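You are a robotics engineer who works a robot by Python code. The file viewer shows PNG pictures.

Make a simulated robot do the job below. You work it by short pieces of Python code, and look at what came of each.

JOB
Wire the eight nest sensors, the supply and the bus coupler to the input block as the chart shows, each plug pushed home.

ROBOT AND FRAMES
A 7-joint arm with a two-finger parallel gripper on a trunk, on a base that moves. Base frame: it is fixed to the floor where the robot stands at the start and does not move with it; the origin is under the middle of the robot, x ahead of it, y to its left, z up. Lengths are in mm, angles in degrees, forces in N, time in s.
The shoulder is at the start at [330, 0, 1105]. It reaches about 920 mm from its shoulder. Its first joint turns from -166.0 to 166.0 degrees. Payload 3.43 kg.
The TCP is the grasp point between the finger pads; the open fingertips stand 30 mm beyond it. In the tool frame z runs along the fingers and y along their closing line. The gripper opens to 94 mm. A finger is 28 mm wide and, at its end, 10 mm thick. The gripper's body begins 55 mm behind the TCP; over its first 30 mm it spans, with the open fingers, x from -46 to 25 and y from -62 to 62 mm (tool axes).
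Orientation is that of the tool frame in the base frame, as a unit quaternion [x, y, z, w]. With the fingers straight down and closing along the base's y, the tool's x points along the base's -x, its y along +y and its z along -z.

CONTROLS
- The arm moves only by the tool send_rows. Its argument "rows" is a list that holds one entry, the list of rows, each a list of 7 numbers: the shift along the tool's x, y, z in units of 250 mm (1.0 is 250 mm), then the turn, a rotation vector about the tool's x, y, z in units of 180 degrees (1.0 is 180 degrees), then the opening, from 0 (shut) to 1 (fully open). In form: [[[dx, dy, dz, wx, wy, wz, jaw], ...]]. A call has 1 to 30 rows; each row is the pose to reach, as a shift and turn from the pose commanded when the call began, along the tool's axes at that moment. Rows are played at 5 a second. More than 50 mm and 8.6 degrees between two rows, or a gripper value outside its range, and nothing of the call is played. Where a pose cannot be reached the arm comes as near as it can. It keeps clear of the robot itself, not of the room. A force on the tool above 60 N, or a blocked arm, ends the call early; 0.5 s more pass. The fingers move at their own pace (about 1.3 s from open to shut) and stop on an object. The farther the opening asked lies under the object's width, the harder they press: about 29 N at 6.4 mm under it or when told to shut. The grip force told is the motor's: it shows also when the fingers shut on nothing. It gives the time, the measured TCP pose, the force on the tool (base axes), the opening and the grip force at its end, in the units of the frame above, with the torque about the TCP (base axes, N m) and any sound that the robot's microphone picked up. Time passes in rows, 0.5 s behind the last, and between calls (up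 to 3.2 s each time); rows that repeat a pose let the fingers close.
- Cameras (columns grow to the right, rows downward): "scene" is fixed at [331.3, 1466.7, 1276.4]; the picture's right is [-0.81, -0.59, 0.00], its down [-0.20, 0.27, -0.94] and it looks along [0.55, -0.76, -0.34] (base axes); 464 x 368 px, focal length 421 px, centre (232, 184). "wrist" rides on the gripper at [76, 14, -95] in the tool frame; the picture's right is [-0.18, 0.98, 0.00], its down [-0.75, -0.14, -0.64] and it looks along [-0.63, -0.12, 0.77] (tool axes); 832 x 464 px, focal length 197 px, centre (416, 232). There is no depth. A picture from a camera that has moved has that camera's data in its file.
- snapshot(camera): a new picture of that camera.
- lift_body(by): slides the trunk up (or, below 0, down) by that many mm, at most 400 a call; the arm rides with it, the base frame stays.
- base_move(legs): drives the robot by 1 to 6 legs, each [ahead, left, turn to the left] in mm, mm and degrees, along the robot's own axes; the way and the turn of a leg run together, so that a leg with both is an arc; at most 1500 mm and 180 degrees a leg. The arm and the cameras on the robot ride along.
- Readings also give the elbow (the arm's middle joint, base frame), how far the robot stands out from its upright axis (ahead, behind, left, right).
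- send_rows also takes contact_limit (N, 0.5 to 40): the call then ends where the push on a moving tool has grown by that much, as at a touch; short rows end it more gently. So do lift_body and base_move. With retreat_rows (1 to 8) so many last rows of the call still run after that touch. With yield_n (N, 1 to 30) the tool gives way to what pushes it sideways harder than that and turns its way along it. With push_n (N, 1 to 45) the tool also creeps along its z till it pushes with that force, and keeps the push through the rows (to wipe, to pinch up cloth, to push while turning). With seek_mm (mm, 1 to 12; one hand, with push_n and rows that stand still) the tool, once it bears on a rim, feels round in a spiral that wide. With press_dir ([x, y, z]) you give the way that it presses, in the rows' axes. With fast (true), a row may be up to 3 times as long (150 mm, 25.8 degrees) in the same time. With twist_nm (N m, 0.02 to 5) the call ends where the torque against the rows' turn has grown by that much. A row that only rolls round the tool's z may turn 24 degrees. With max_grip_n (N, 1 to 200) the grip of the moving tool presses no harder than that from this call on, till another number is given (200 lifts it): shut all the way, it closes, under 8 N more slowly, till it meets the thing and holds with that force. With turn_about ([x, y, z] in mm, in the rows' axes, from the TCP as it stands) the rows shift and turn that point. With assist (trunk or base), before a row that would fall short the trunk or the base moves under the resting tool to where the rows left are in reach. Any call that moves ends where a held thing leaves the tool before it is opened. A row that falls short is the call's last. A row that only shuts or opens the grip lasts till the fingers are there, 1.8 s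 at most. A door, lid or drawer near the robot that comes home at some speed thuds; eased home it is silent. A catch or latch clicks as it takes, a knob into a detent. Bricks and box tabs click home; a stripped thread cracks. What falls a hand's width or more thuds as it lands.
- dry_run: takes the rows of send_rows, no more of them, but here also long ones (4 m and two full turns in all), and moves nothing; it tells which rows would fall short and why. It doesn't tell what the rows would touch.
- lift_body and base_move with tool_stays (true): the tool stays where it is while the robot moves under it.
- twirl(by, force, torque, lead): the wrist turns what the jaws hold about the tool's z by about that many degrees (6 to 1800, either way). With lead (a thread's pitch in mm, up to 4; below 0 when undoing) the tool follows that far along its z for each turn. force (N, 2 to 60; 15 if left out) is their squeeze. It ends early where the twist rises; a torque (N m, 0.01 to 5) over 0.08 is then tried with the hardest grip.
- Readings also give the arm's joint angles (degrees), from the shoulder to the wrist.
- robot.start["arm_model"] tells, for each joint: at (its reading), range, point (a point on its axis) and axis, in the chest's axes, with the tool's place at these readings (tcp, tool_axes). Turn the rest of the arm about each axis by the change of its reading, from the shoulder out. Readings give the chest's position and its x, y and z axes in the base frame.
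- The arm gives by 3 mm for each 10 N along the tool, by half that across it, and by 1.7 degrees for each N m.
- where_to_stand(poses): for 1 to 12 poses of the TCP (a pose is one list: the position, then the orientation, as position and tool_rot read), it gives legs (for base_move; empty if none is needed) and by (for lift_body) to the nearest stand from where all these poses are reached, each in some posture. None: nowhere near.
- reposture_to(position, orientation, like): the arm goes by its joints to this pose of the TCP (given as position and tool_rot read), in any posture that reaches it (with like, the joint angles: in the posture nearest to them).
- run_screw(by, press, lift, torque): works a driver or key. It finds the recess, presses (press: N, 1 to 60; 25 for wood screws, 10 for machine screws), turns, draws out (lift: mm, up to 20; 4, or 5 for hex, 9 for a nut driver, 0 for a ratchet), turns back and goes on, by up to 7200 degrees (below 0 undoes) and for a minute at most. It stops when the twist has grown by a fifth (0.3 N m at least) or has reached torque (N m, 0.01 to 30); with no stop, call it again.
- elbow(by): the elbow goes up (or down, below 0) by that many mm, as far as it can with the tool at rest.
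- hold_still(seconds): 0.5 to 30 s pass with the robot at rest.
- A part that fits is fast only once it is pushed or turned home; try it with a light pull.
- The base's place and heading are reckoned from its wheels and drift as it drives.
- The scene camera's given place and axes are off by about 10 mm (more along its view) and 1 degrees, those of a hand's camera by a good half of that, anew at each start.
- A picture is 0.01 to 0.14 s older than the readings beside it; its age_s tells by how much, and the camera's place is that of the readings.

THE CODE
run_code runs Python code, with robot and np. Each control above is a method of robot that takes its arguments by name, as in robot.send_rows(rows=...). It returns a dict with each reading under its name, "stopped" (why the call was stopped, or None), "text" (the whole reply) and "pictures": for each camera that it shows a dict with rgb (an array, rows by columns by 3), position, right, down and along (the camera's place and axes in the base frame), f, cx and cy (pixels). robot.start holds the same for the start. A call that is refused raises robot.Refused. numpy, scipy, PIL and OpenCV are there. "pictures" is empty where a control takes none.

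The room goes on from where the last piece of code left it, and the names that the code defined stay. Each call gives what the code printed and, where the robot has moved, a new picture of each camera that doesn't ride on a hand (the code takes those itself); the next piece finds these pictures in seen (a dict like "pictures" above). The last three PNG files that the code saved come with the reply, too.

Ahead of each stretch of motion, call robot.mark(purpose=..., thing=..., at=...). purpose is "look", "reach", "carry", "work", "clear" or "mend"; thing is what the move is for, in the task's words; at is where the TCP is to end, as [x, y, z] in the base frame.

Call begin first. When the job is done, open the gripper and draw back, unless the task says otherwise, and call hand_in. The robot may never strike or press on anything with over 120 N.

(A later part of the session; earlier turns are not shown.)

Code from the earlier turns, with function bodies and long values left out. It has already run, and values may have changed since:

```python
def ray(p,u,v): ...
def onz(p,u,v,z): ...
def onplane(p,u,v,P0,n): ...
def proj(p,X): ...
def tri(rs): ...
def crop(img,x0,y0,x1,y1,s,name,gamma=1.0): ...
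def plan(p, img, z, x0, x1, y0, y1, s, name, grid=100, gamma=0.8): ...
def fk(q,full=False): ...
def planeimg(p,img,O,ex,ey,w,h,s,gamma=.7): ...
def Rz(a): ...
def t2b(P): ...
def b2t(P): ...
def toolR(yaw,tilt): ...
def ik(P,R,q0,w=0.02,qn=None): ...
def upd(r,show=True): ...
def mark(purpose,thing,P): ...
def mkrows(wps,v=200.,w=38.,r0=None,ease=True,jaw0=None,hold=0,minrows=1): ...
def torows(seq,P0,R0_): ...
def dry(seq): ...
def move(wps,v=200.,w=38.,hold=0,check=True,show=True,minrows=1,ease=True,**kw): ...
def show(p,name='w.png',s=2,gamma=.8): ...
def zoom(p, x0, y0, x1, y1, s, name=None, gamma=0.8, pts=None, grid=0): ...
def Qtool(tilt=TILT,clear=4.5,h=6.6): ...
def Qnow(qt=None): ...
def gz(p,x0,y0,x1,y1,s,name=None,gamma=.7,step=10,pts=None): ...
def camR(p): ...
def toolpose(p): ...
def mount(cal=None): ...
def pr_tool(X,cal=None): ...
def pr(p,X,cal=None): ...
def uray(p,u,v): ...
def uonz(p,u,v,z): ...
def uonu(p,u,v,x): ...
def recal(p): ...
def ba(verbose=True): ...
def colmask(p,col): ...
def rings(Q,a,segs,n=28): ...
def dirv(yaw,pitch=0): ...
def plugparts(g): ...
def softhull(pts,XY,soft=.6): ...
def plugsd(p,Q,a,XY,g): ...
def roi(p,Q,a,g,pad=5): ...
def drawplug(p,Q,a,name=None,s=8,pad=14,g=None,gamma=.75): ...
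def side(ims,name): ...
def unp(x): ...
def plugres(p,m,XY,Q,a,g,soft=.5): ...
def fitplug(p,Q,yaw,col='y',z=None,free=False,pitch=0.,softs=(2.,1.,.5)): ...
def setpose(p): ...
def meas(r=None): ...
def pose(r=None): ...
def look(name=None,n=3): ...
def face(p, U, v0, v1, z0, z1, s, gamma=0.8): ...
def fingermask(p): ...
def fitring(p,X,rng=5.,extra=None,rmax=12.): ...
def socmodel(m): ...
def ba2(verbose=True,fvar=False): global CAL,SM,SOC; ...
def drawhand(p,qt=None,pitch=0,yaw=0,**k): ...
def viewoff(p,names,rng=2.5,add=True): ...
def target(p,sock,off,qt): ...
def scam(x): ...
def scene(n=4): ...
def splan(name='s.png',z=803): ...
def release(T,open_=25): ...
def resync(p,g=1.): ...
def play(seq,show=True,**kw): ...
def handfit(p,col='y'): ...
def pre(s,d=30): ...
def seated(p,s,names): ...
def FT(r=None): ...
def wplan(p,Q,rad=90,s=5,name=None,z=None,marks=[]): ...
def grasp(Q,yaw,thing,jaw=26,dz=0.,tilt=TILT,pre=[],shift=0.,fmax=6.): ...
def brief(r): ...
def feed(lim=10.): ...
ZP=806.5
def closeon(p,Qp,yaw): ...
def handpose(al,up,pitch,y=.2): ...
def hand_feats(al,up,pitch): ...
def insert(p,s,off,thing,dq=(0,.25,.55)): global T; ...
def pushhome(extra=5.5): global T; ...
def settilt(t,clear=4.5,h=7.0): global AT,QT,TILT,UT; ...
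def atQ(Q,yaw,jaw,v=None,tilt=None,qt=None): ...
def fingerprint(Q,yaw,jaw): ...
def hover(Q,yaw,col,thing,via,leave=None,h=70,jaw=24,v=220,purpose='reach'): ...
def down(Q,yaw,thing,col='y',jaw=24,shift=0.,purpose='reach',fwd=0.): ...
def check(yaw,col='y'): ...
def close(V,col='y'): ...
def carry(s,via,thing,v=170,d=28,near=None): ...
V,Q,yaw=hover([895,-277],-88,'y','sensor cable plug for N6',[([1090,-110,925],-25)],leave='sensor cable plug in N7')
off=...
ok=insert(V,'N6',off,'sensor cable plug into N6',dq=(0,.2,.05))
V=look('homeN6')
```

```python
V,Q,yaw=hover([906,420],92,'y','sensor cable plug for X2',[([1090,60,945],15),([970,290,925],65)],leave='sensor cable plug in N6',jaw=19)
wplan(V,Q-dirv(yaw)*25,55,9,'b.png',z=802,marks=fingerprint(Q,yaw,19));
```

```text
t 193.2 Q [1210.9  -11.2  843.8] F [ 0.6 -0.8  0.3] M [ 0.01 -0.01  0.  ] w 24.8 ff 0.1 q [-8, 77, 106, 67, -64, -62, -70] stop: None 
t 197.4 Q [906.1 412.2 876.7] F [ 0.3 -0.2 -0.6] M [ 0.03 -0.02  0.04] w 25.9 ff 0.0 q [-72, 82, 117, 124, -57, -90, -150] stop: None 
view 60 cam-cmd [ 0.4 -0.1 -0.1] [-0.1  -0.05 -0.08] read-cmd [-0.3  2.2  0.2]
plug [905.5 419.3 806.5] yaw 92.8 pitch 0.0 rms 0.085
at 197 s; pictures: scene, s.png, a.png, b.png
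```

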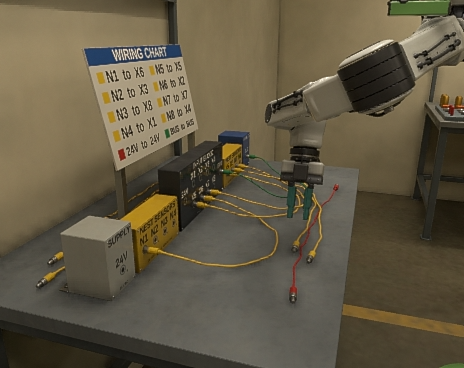

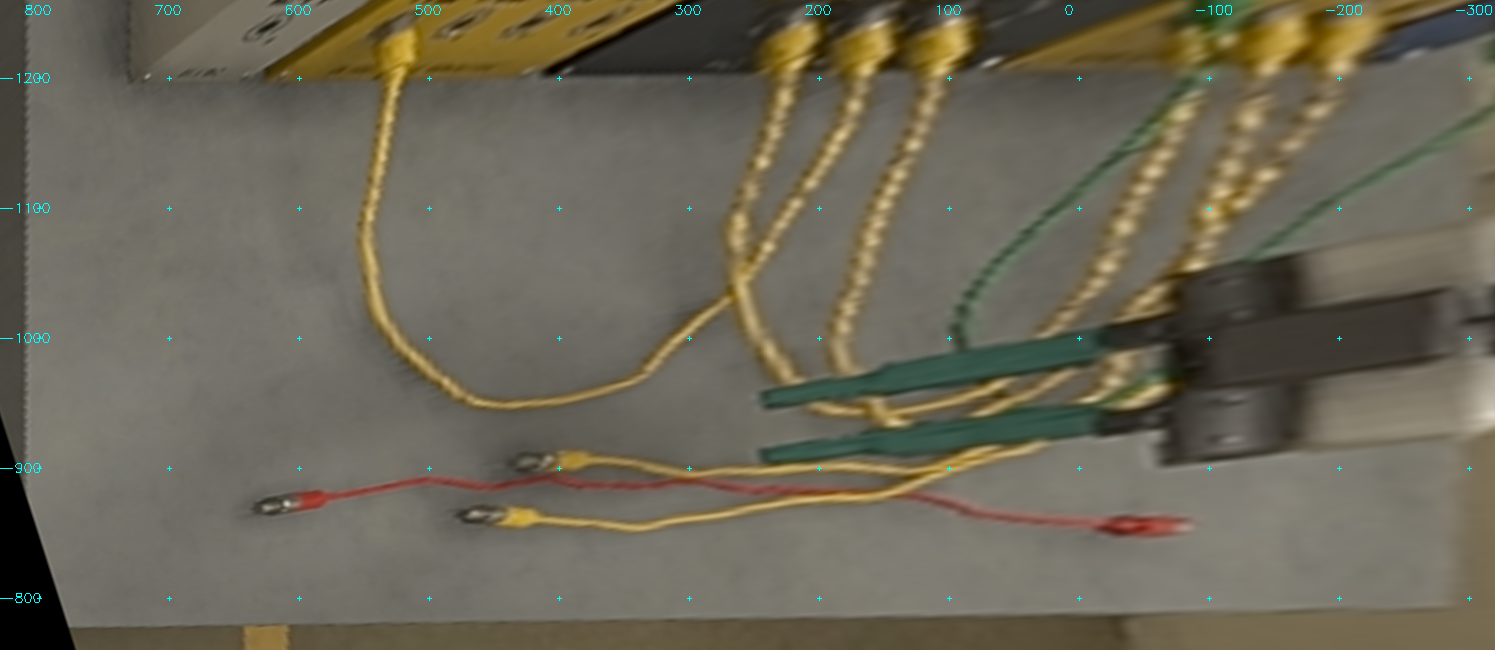

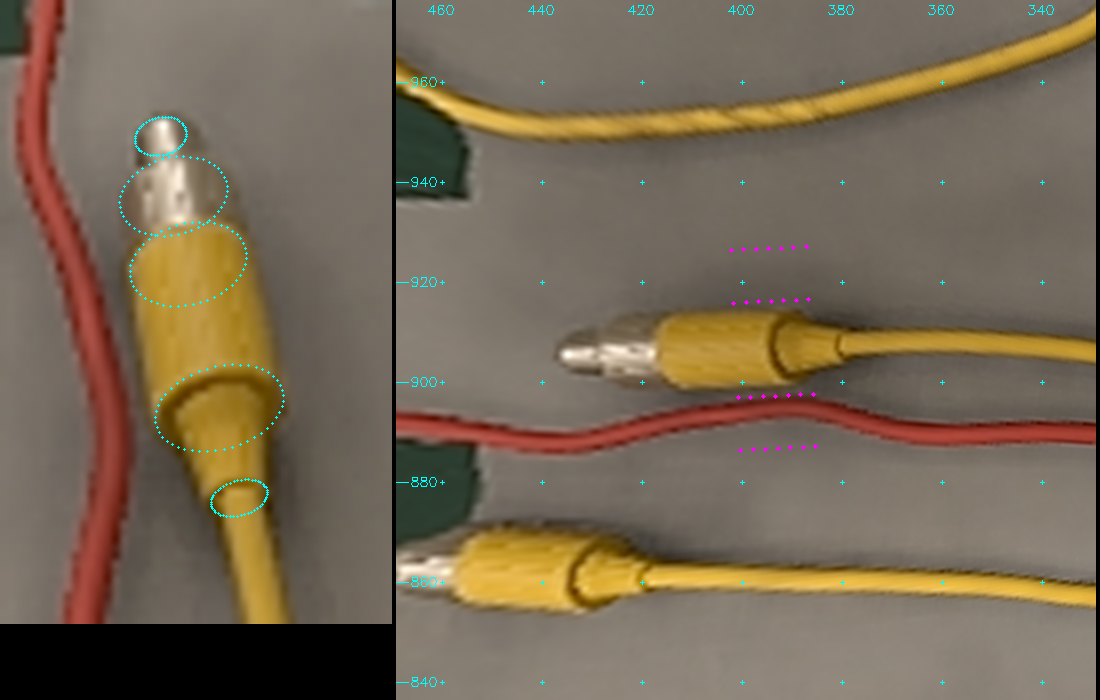

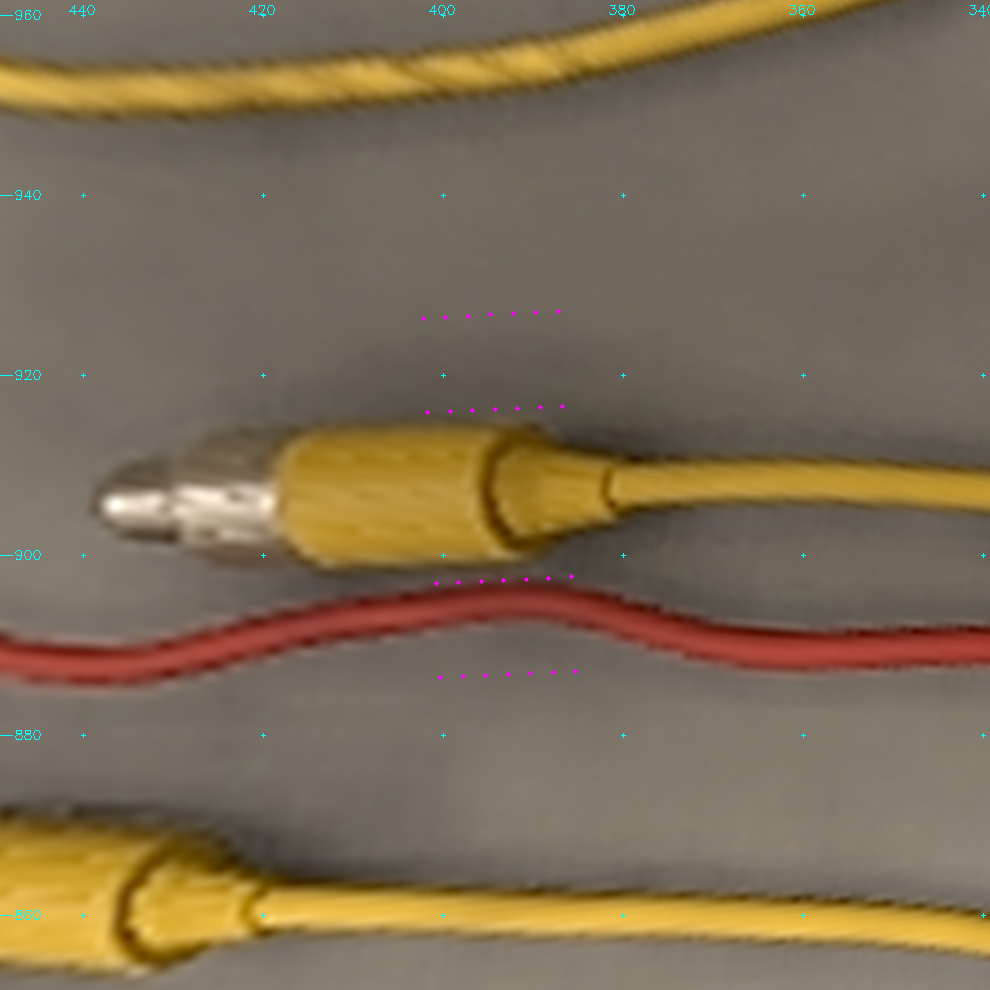

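```python
a=dirv(yaw);b=-np.cross([0,0,1],a);G=np.r_[Q[:2],ZP]
mark('reach','sensor cable plug for X2',atQ(G+b*14,yaw,21)[0])
r=move([atQ(G+a*8+b*1+[0,0,24],yaw,21,120)])
r=move([atQ(G+a*9+b*1+[0,0,5.2],yaw,21,24),atQ(G+a*9+b*17.3+[0,0,5.0],yaw,21,22),atQ(G+a*3+b*14.5+[0,0,4.5],yaw,21,22)],contact_limit=7.,ease=False)
V=look('nudged');Q2,yaw2,_=fitplug(V,G+b*14,yaw,softs=(3.,2.,1.,.5));print(Qnow().round(1));drawplug(V,Q2,dirv(yaw2),'a.png',pad=50,s=6);
```

```text
t 198.9 Q [905.5 427.5 831. ] F [ 0.5 -0.3 -0.7] M [0.   0.01 0.02] w 20.8 ff 0.1 q [-73, 79, 122, 118, -52, -86, -148] stop: None 
t 201.4 Q [920.5 422.2 810.8] F [ 0.6  1.  -0.1] M [-0.03 -0.01 -0.01] w 20.8 ff 0.1 q [-72, 76, 122, 114, -51, -85, -147] stop: None 
view 61 cam-cmd [ 0.4 -0.8 -0.5] [-0.03  0.04 -0.09] read-cmd [ 0.6 -0.8 -0.2]
plug [924.9 421.8 806.5] yaw 85.8 pitch 0.0 rms 0.066
[919.8 423.  811. ]
at 201 s; pictures: scene, a.png
```

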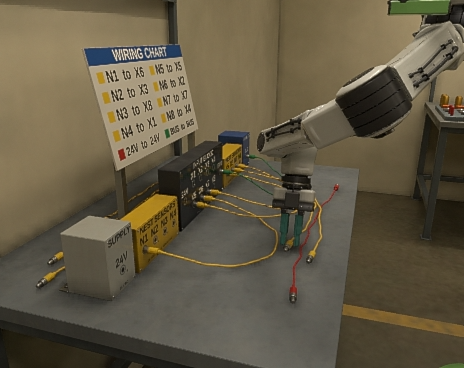

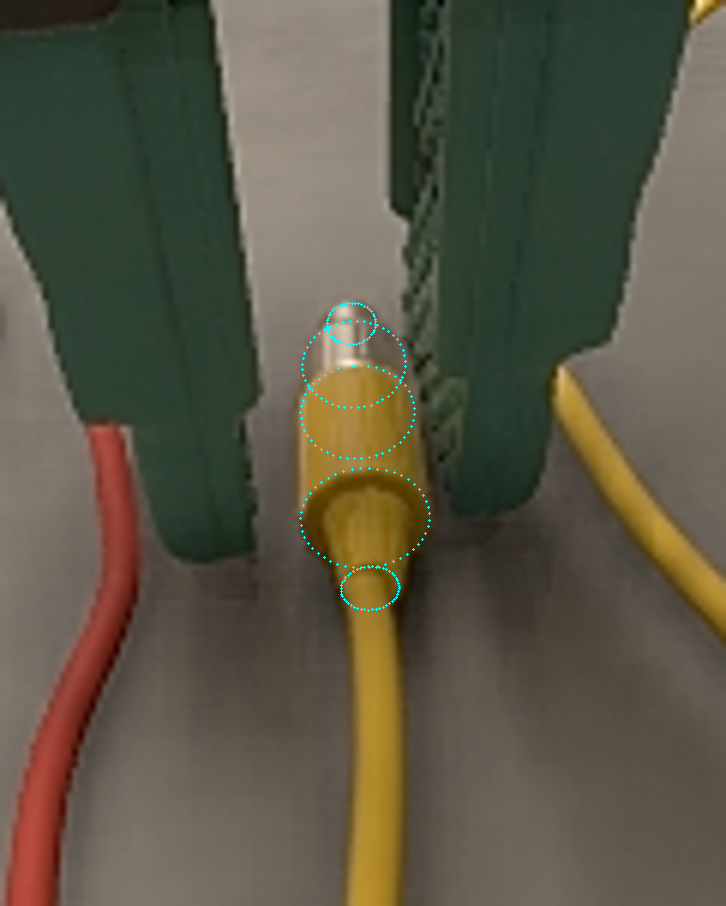

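```python
yaw=yaw2
r=move([atQ(np.r_[Q2[:2],ZP+2.5],yaw,21,25),atQ(np.r_[Q2[:2],ZP-1.],yaw,21,20)],hold=2,w=25)
V=check(yaw);ok=False
if V['fit'][2]<7: ok,Wg=close(V)
if ok: V,off=carry('X2',[([928,420,845],84),([1030,360,935],45)],'sensor cable plug to X2',near=['I24','X1','X2','X3','X4','X8'])
```

```text
t 203.2 Q [923.9 421.6 806.4] F [-1.1  0.9  3.7] M [-0.01 -0.01  0.  ] w 20.7 ff 0.0 q [-70, 77, 124, 115, -49, -82, -143] stop: None {'mean force': [-0.62, -0.66, 4.23]}
view 62 cam-cmd [ 0.  -1.1  1.8] [-0.02  0.04 -0.06] read-cmd [-1.  -0.1  0.9]
plug [921.7 421.7 807.3] yaw 86.0 pitch 0.0 rms 0.105
Fz 4.2  plug along 0.8 left 3.4 dyaw 0.1
t 204.5 Q [921.6 422.  806.9] F [ 0.5 -1.5  3.9] M [-0.03 -0.03 -0.01] w 13.8 ff 29.0 q [-71, 77, 124, 116, -49, -82, -144] stop: None {'mean force': [0.64, -0.46, 4.45]}
view 63 cam-cmd [ 0.5 -2.4  0.4] [-0.14 -0.01  0.11] read-cmd [ 0.  -0.7  0.9]
t 208.0 Q [1176.   269.6  903.9] F [ 0.5  0.5 -0.2] M [-0.02  0.02  0.  ] w 13.7 ff 28.6 q [-52, 81, 104, 96, -63, -64, -53] stop: None 
view 64 cam-cmd [ 0.4  0.1 -1. ] [-0.02  0.11  0.41] read-cmd [-0.5 -0.6 -0.3]
   I24 [0.  0.  0.1] 0.09;   X1 [ 0.   0.4 -0. ] 0.12;   X2 [0.  0.4 0.2] 0.16;   X3 [0.  0.9 0.1] 0.17;   X4 [0.  1.3 0.2] 0.1;   X8 [0.  1.1 0.5] 0.08;
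at 208 s; pictures: scene, w.png, s.png, a.png
```

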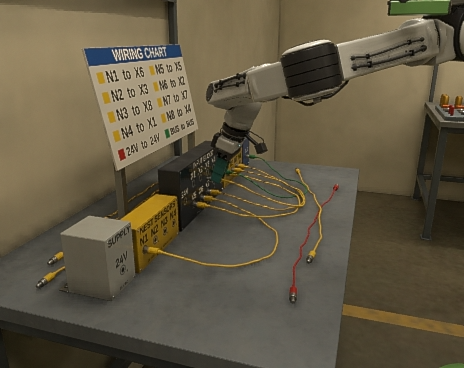

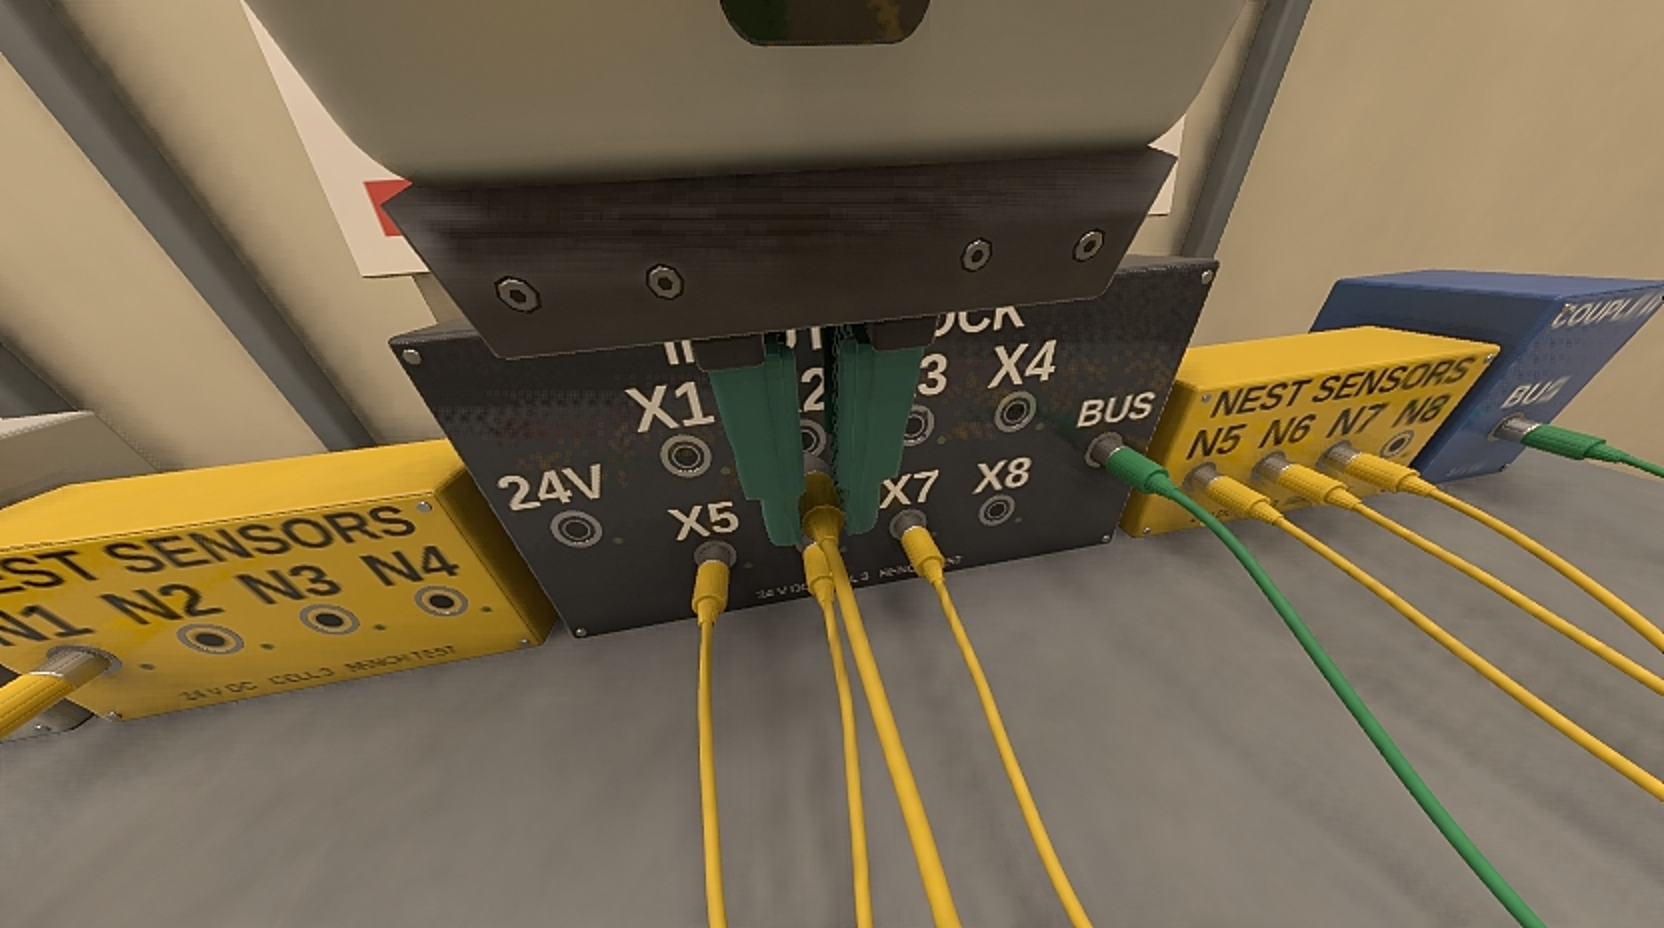

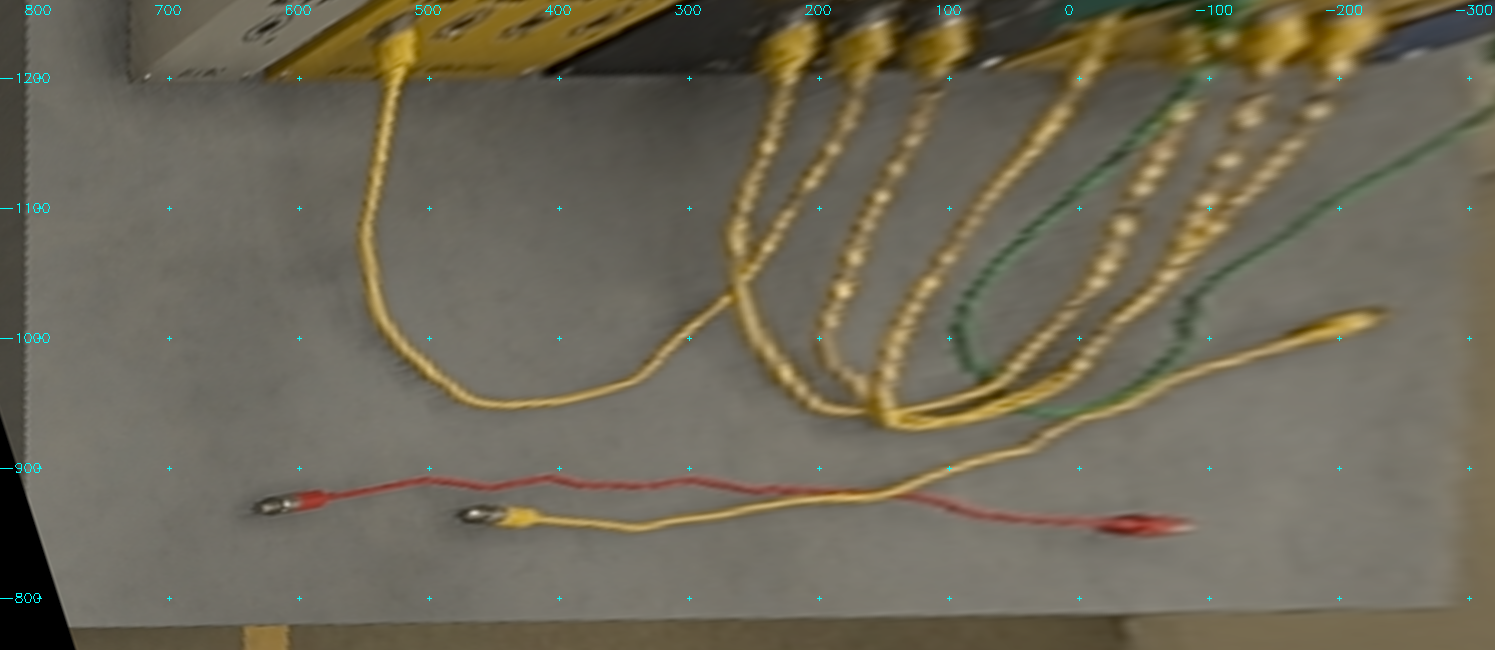

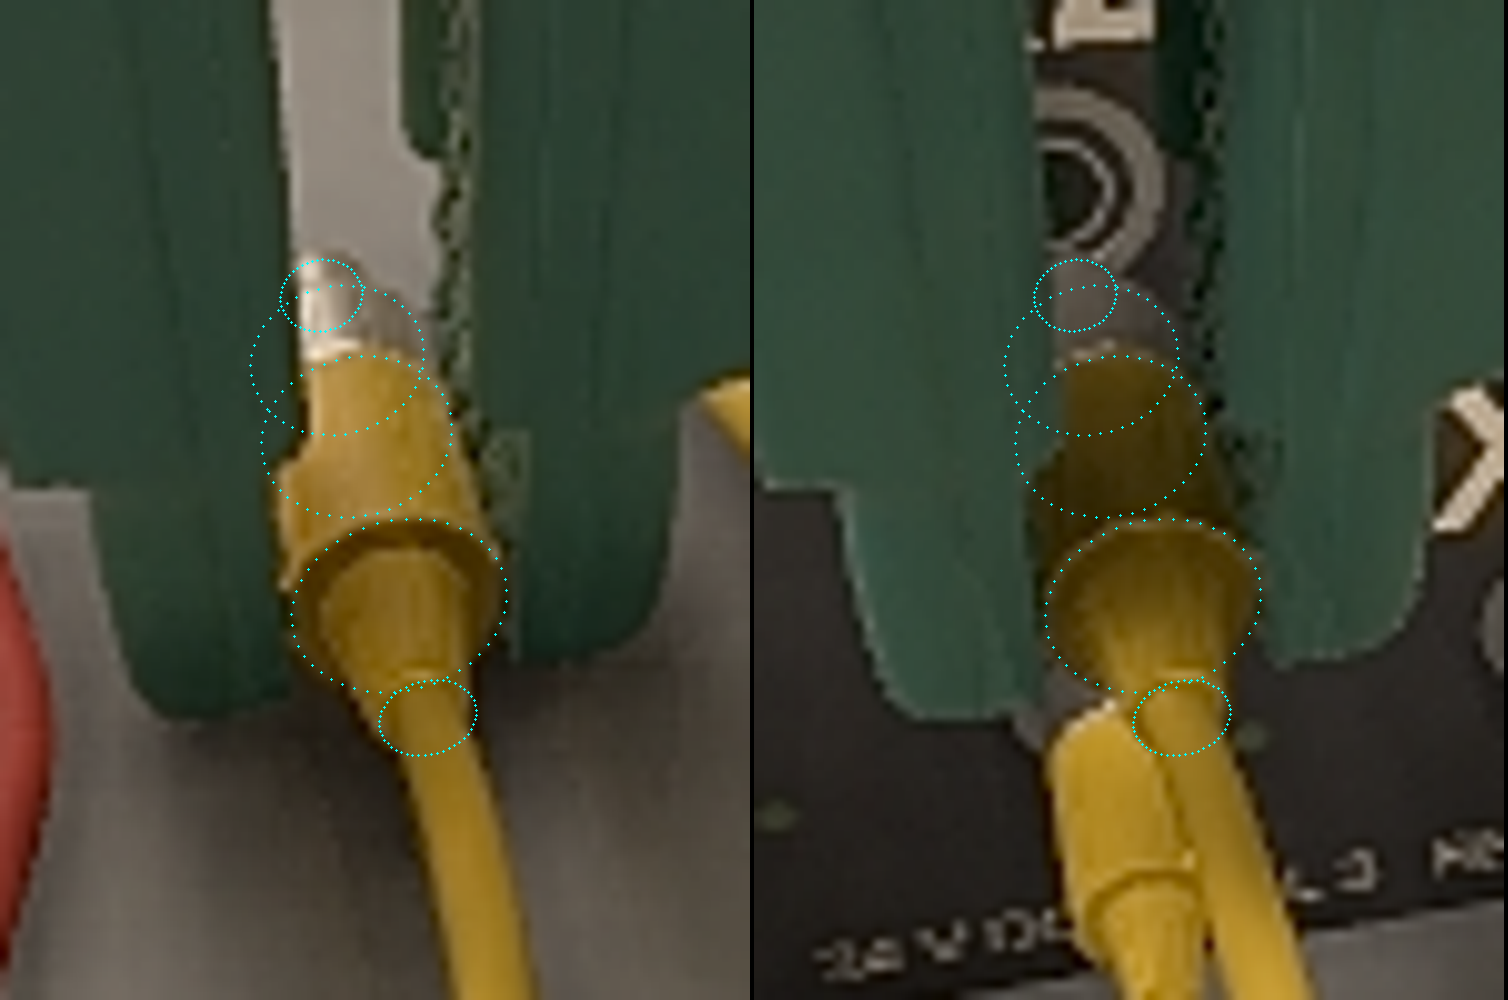

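```python
ok=insert(V,'X2',off,'sensor cable plug into X2',dq=(0,.2,.35))
V=look('homeX2');seated(V,'X2',['X1','X4','I24']);splan();drawhand(V,name='a.png',s=6,pad=25);
```

```text
T [1204.2  270.7  904.7]
t 210.5 Q [1200.2  270.1  904.3] F [-1.3  0.4 -2.1] M [-0.04  0.08  0.  ] w 13.7 ff 28.9 q [-50, 80, 103, 91, -65, -64, -49] stop: stopped in row 8: the force on the tool chang 
depth -4.0
t 211.5 Q [1205.7  269.9  905.2] F [-12.4  -0.3  -1.2] M [0.   0.3  0.04] w 13.7 ff 28.8 q [-49, 80, 102, 89, -65, -64, -48] stop: None {'heard': 'snap'}
t 212.2 Q [1205.7  269.8  905.1] F [ 3.6  0.8 -3. ] M [0.03 0.03 0.  ] w 13.7 ff 28.6 q [-49, 80, 102, 90, -64, -64, -49] stop: None {'mean force': [2.6, 1.09, -2.66]}
view 65 cam-cmd [ 1.  -0.6 -0.1] [ 0.15 -0.28  0.01] read-cmd [ 2.3 -0.9  0.6]
   X1 [ 0.  -0.3  0.4] 0.05;   X4 [0.  0.2 0.2] 0.1;   I24 [ 0.  -0.3  0.5] 0.07;
seat offset along,left,up [0.3 0.1 0.2]
at 212 s; pictures: scene, s.png, a.png
```

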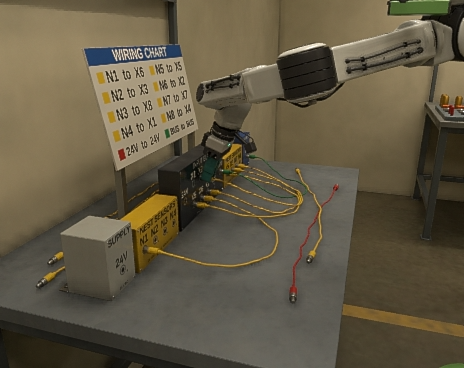

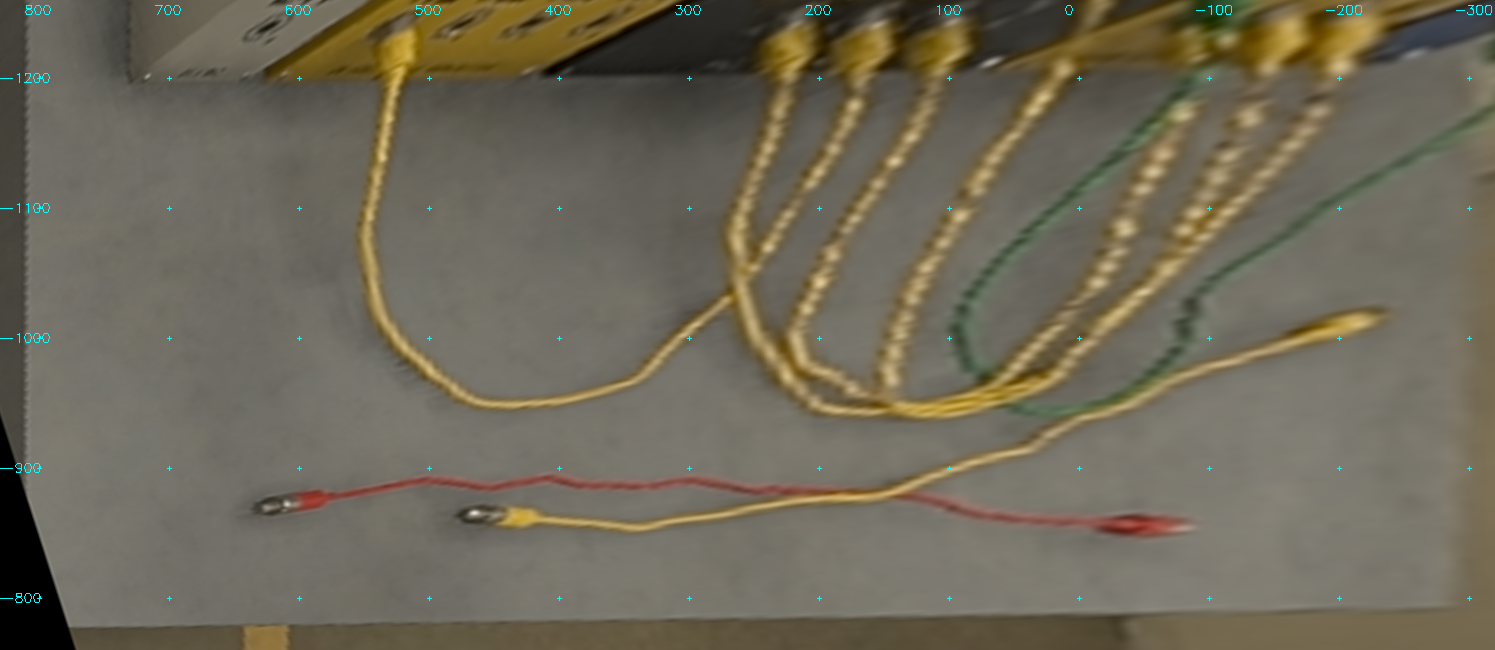

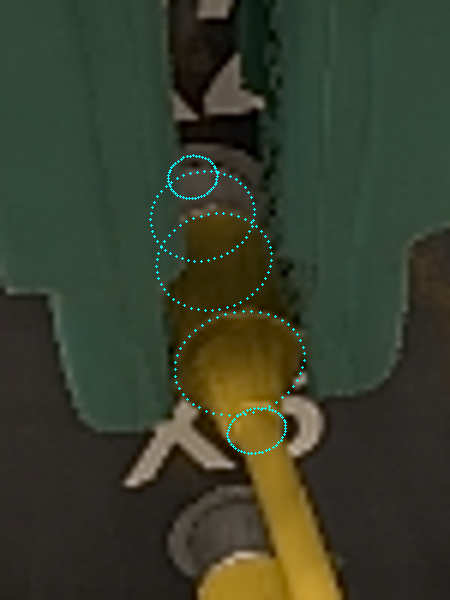

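```python
settilt(20.)
V,Q,yaw=hover([863,461],87,'y','sensor cable plug for N3',[([1050,360,965],35)],leave='sensor cable plug in X2',jaw=20)
```

```text
t 212.9 Q [1205.2  271.2  906.7] F [ 0.  -0.3  0.1] M [-0.04 -0.02  0.02] w 24.6 ff 0.0 q [-49, 80, 102, 90, -64, -64, -49] stop: None 
t 216.4 Q [862.1 451.7 877.9] F [ 0.9 -0.2  0.6] M [-0.02  0.01 -0.01] w 26.1 ff 0.0 q [-93, 72, 113, 132, -45, -99, -129] stop: None 
view 66 cam-cmd [-0.5 -0.5  0.8] [ 0.   -0.02 -0.22] read-cmd [-0.5  0.7  1.4]
plug [865.1 458.7 806.5] yaw 86.3 pitch 0.0 rms 0.083
at 216 s; pictures: scene, w.png, s.png, a.png
```

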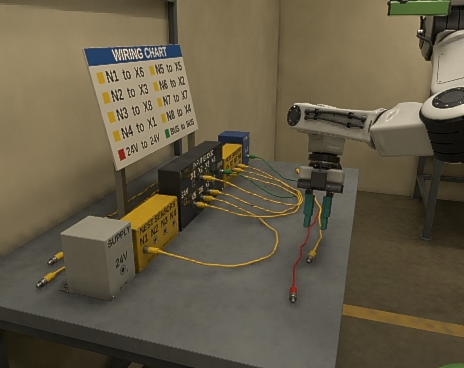

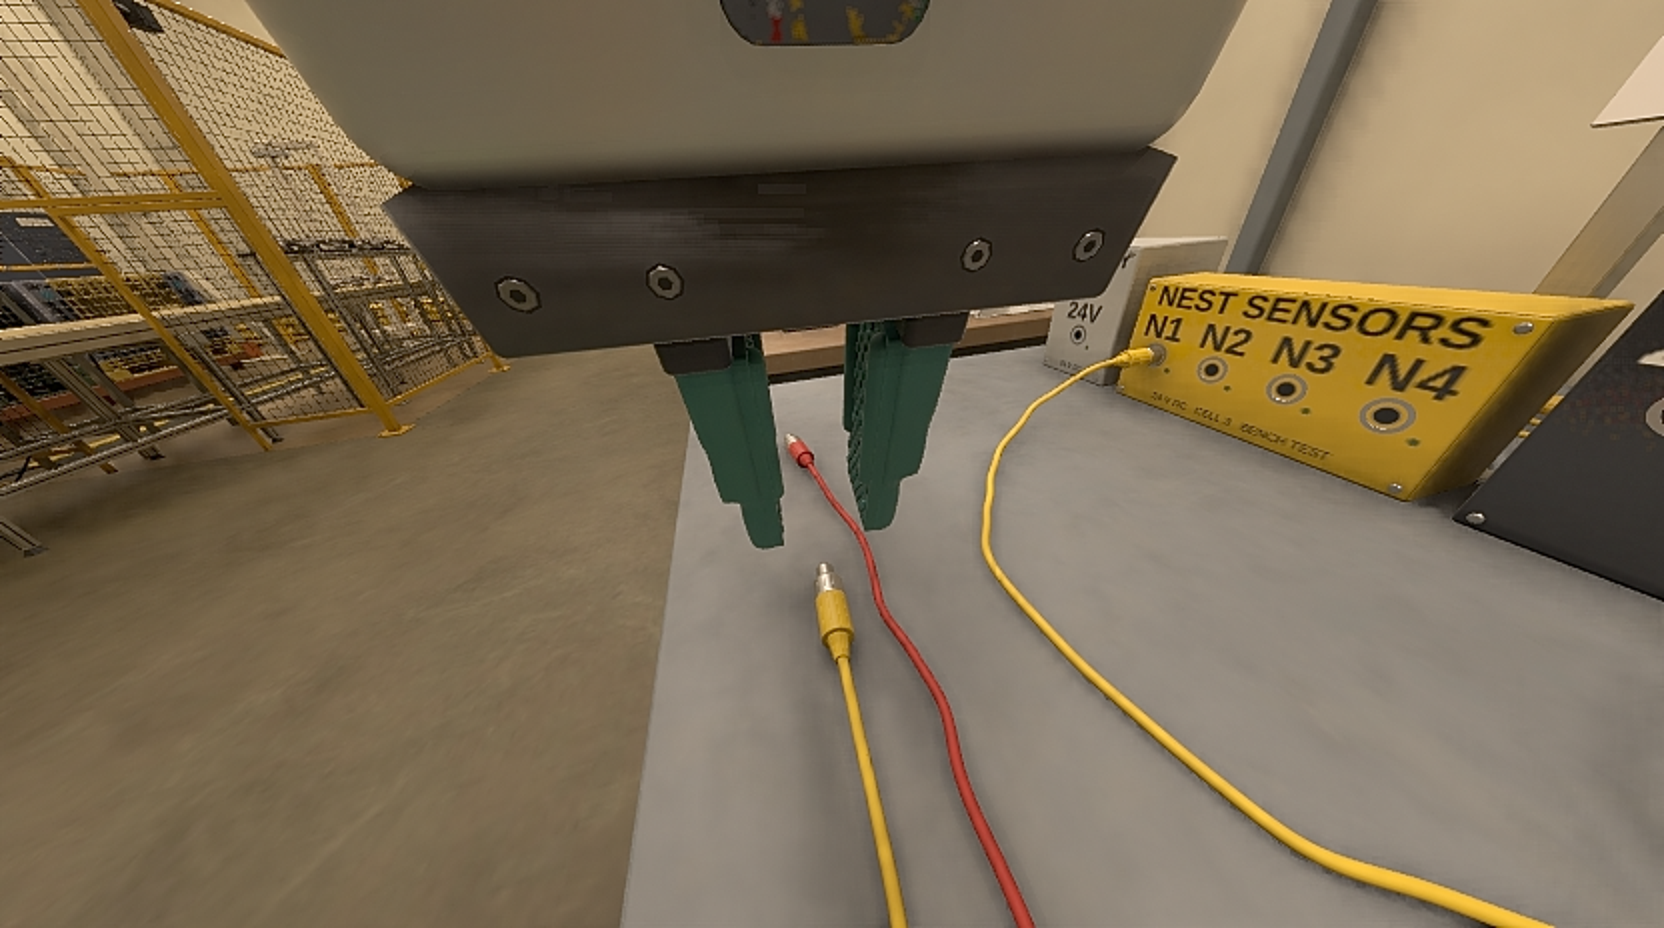

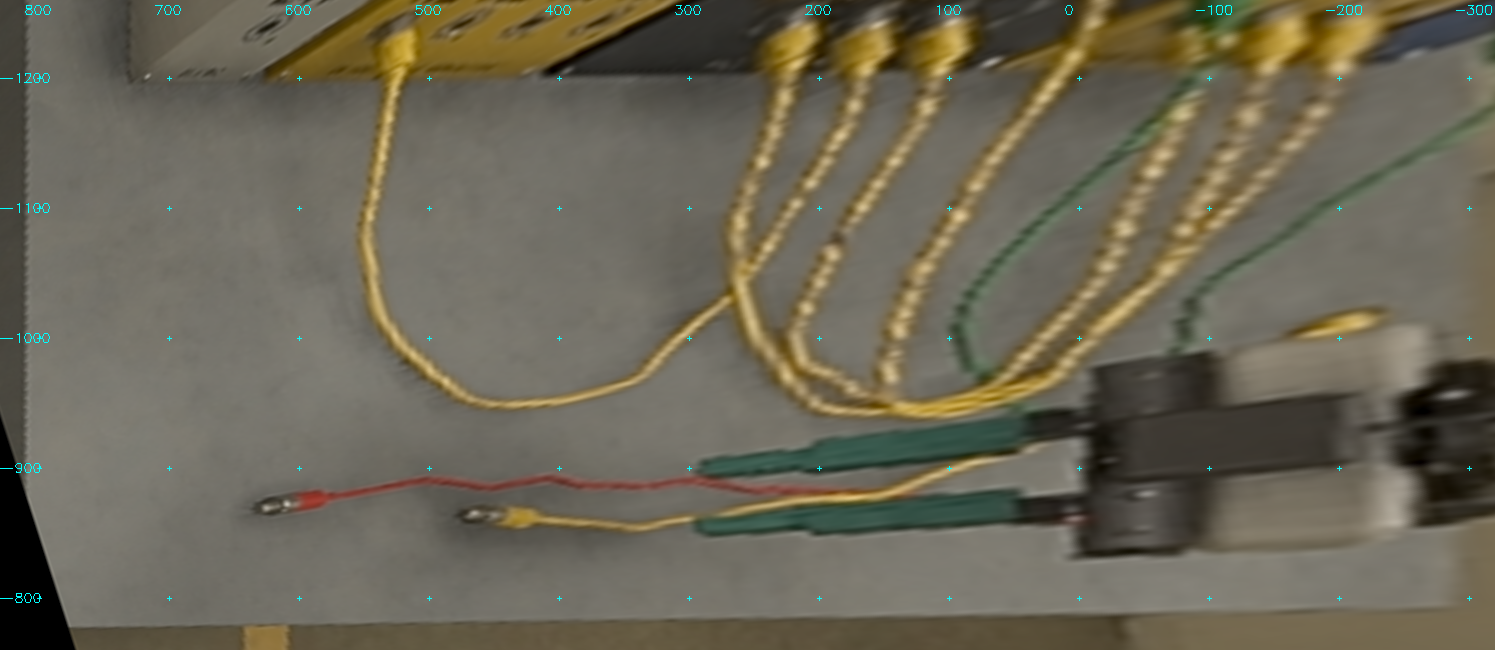

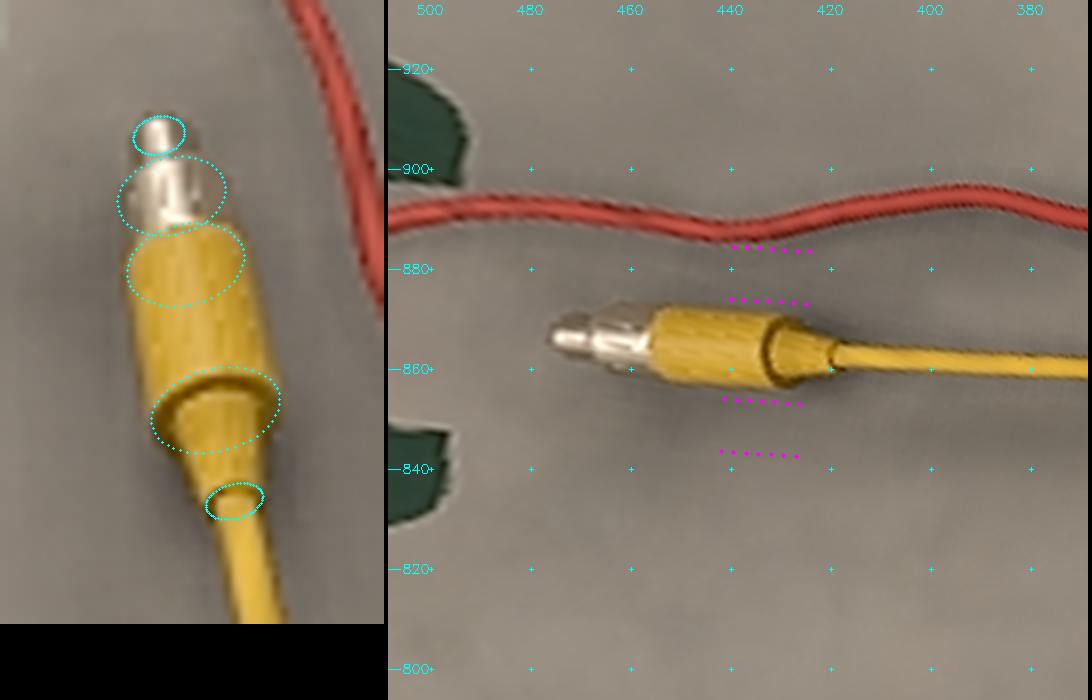

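```python
import inspect
show(V);splan()
side([drawplug(V,Q,dirv(yaw)),wplan(V,Q-dirv(yaw)*20,70,5,marks=fingerprint(Q,yaw,20))],'a.png')
```

```text
at 216 s; pictures: w.png, s.png, a.png
```

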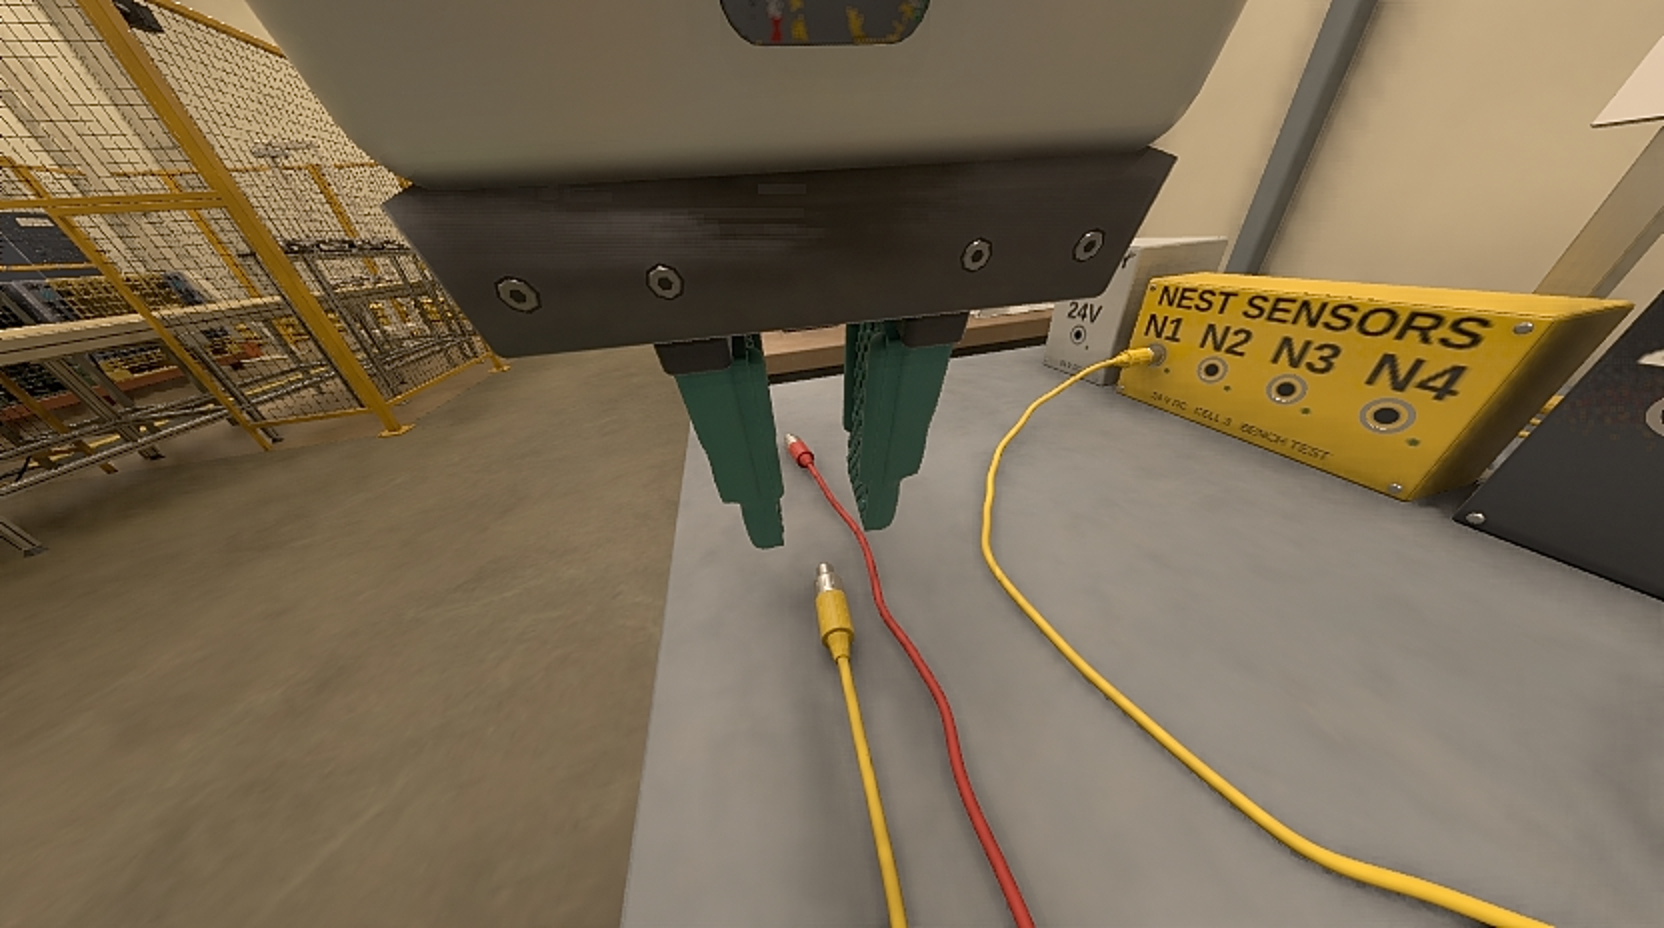

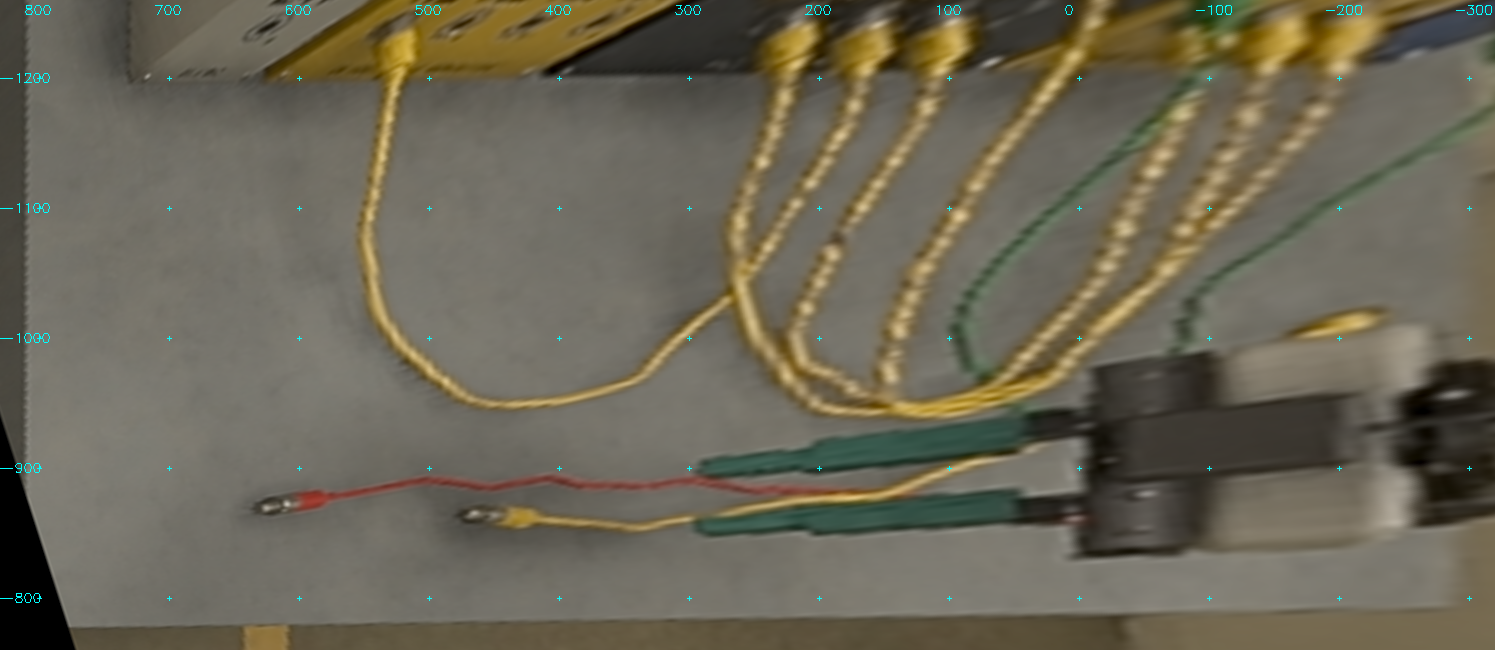

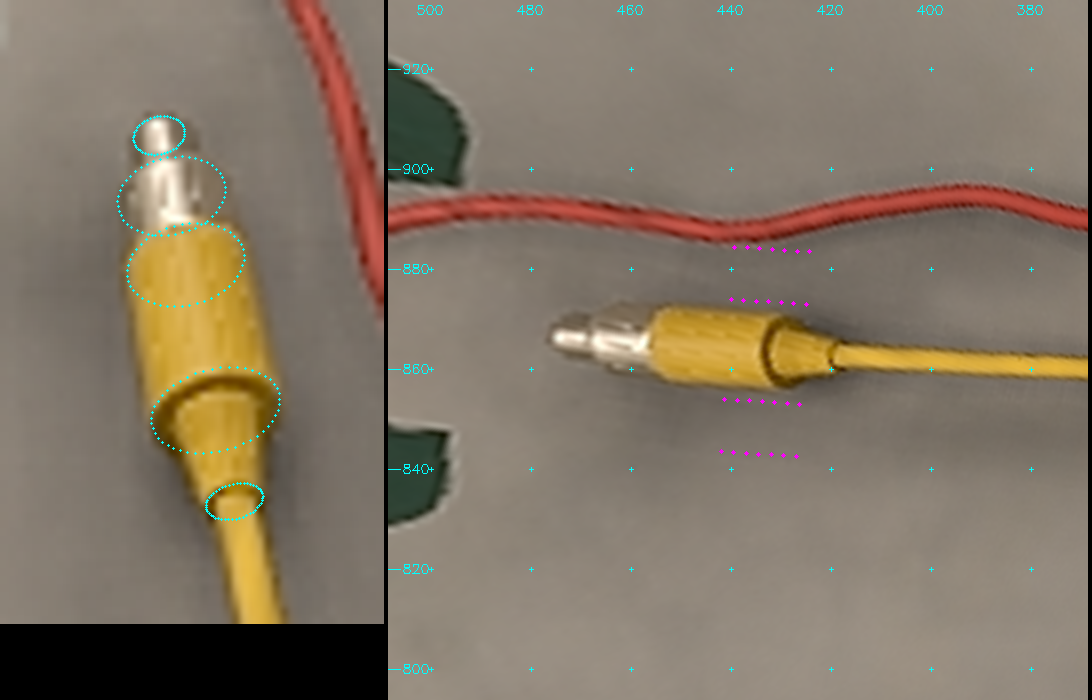

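```python
V=down(Q,yaw,'yellow plug for N3','y',jaw=20,shift=0.8)
if V['fit'][2]<7: ok,Wg=close(V);print(ok)
```

```text
t 218.2 Q [865.4 459.6 806.3] F [-0.6 -1.4  6.7] M [-0.02  0.04  0.04] w 19.9 ff 0.1 q [-94, 68, 121, 123, -38, -91, -127] stop: None {'mean force': [0.03, -0.83, 6.91]}
view 67 cam-cmd [ 0.9 -2.   1.4] [-0.13  0.    0.05] read-cmd [1.2 1.  0.9]
plug [865.2 456.5 806.8] yaw 86.1 pitch 0.0 rms 0.066
Fz 6.9  plug along -0.1 left -0.1 dyaw -0.2
t 219.5 Q [865.3 459.9 806.3] F [-0.3 -1.6  4.8] M [-0.07 -0.01  0.  ] w 13.5 ff 29.4 q [-94, 68, 121, 123, -38, -90, -127] stop: None {'mean force': [0.87, -1.13, 4.09]}
view 68 cam-cmd [ 0.5 -0.1  1.9] [-0.25  0.05  0.34] read-cmd [1.2 1.5 0.4]
True
at 220 s; pictures: scene, g.png
```

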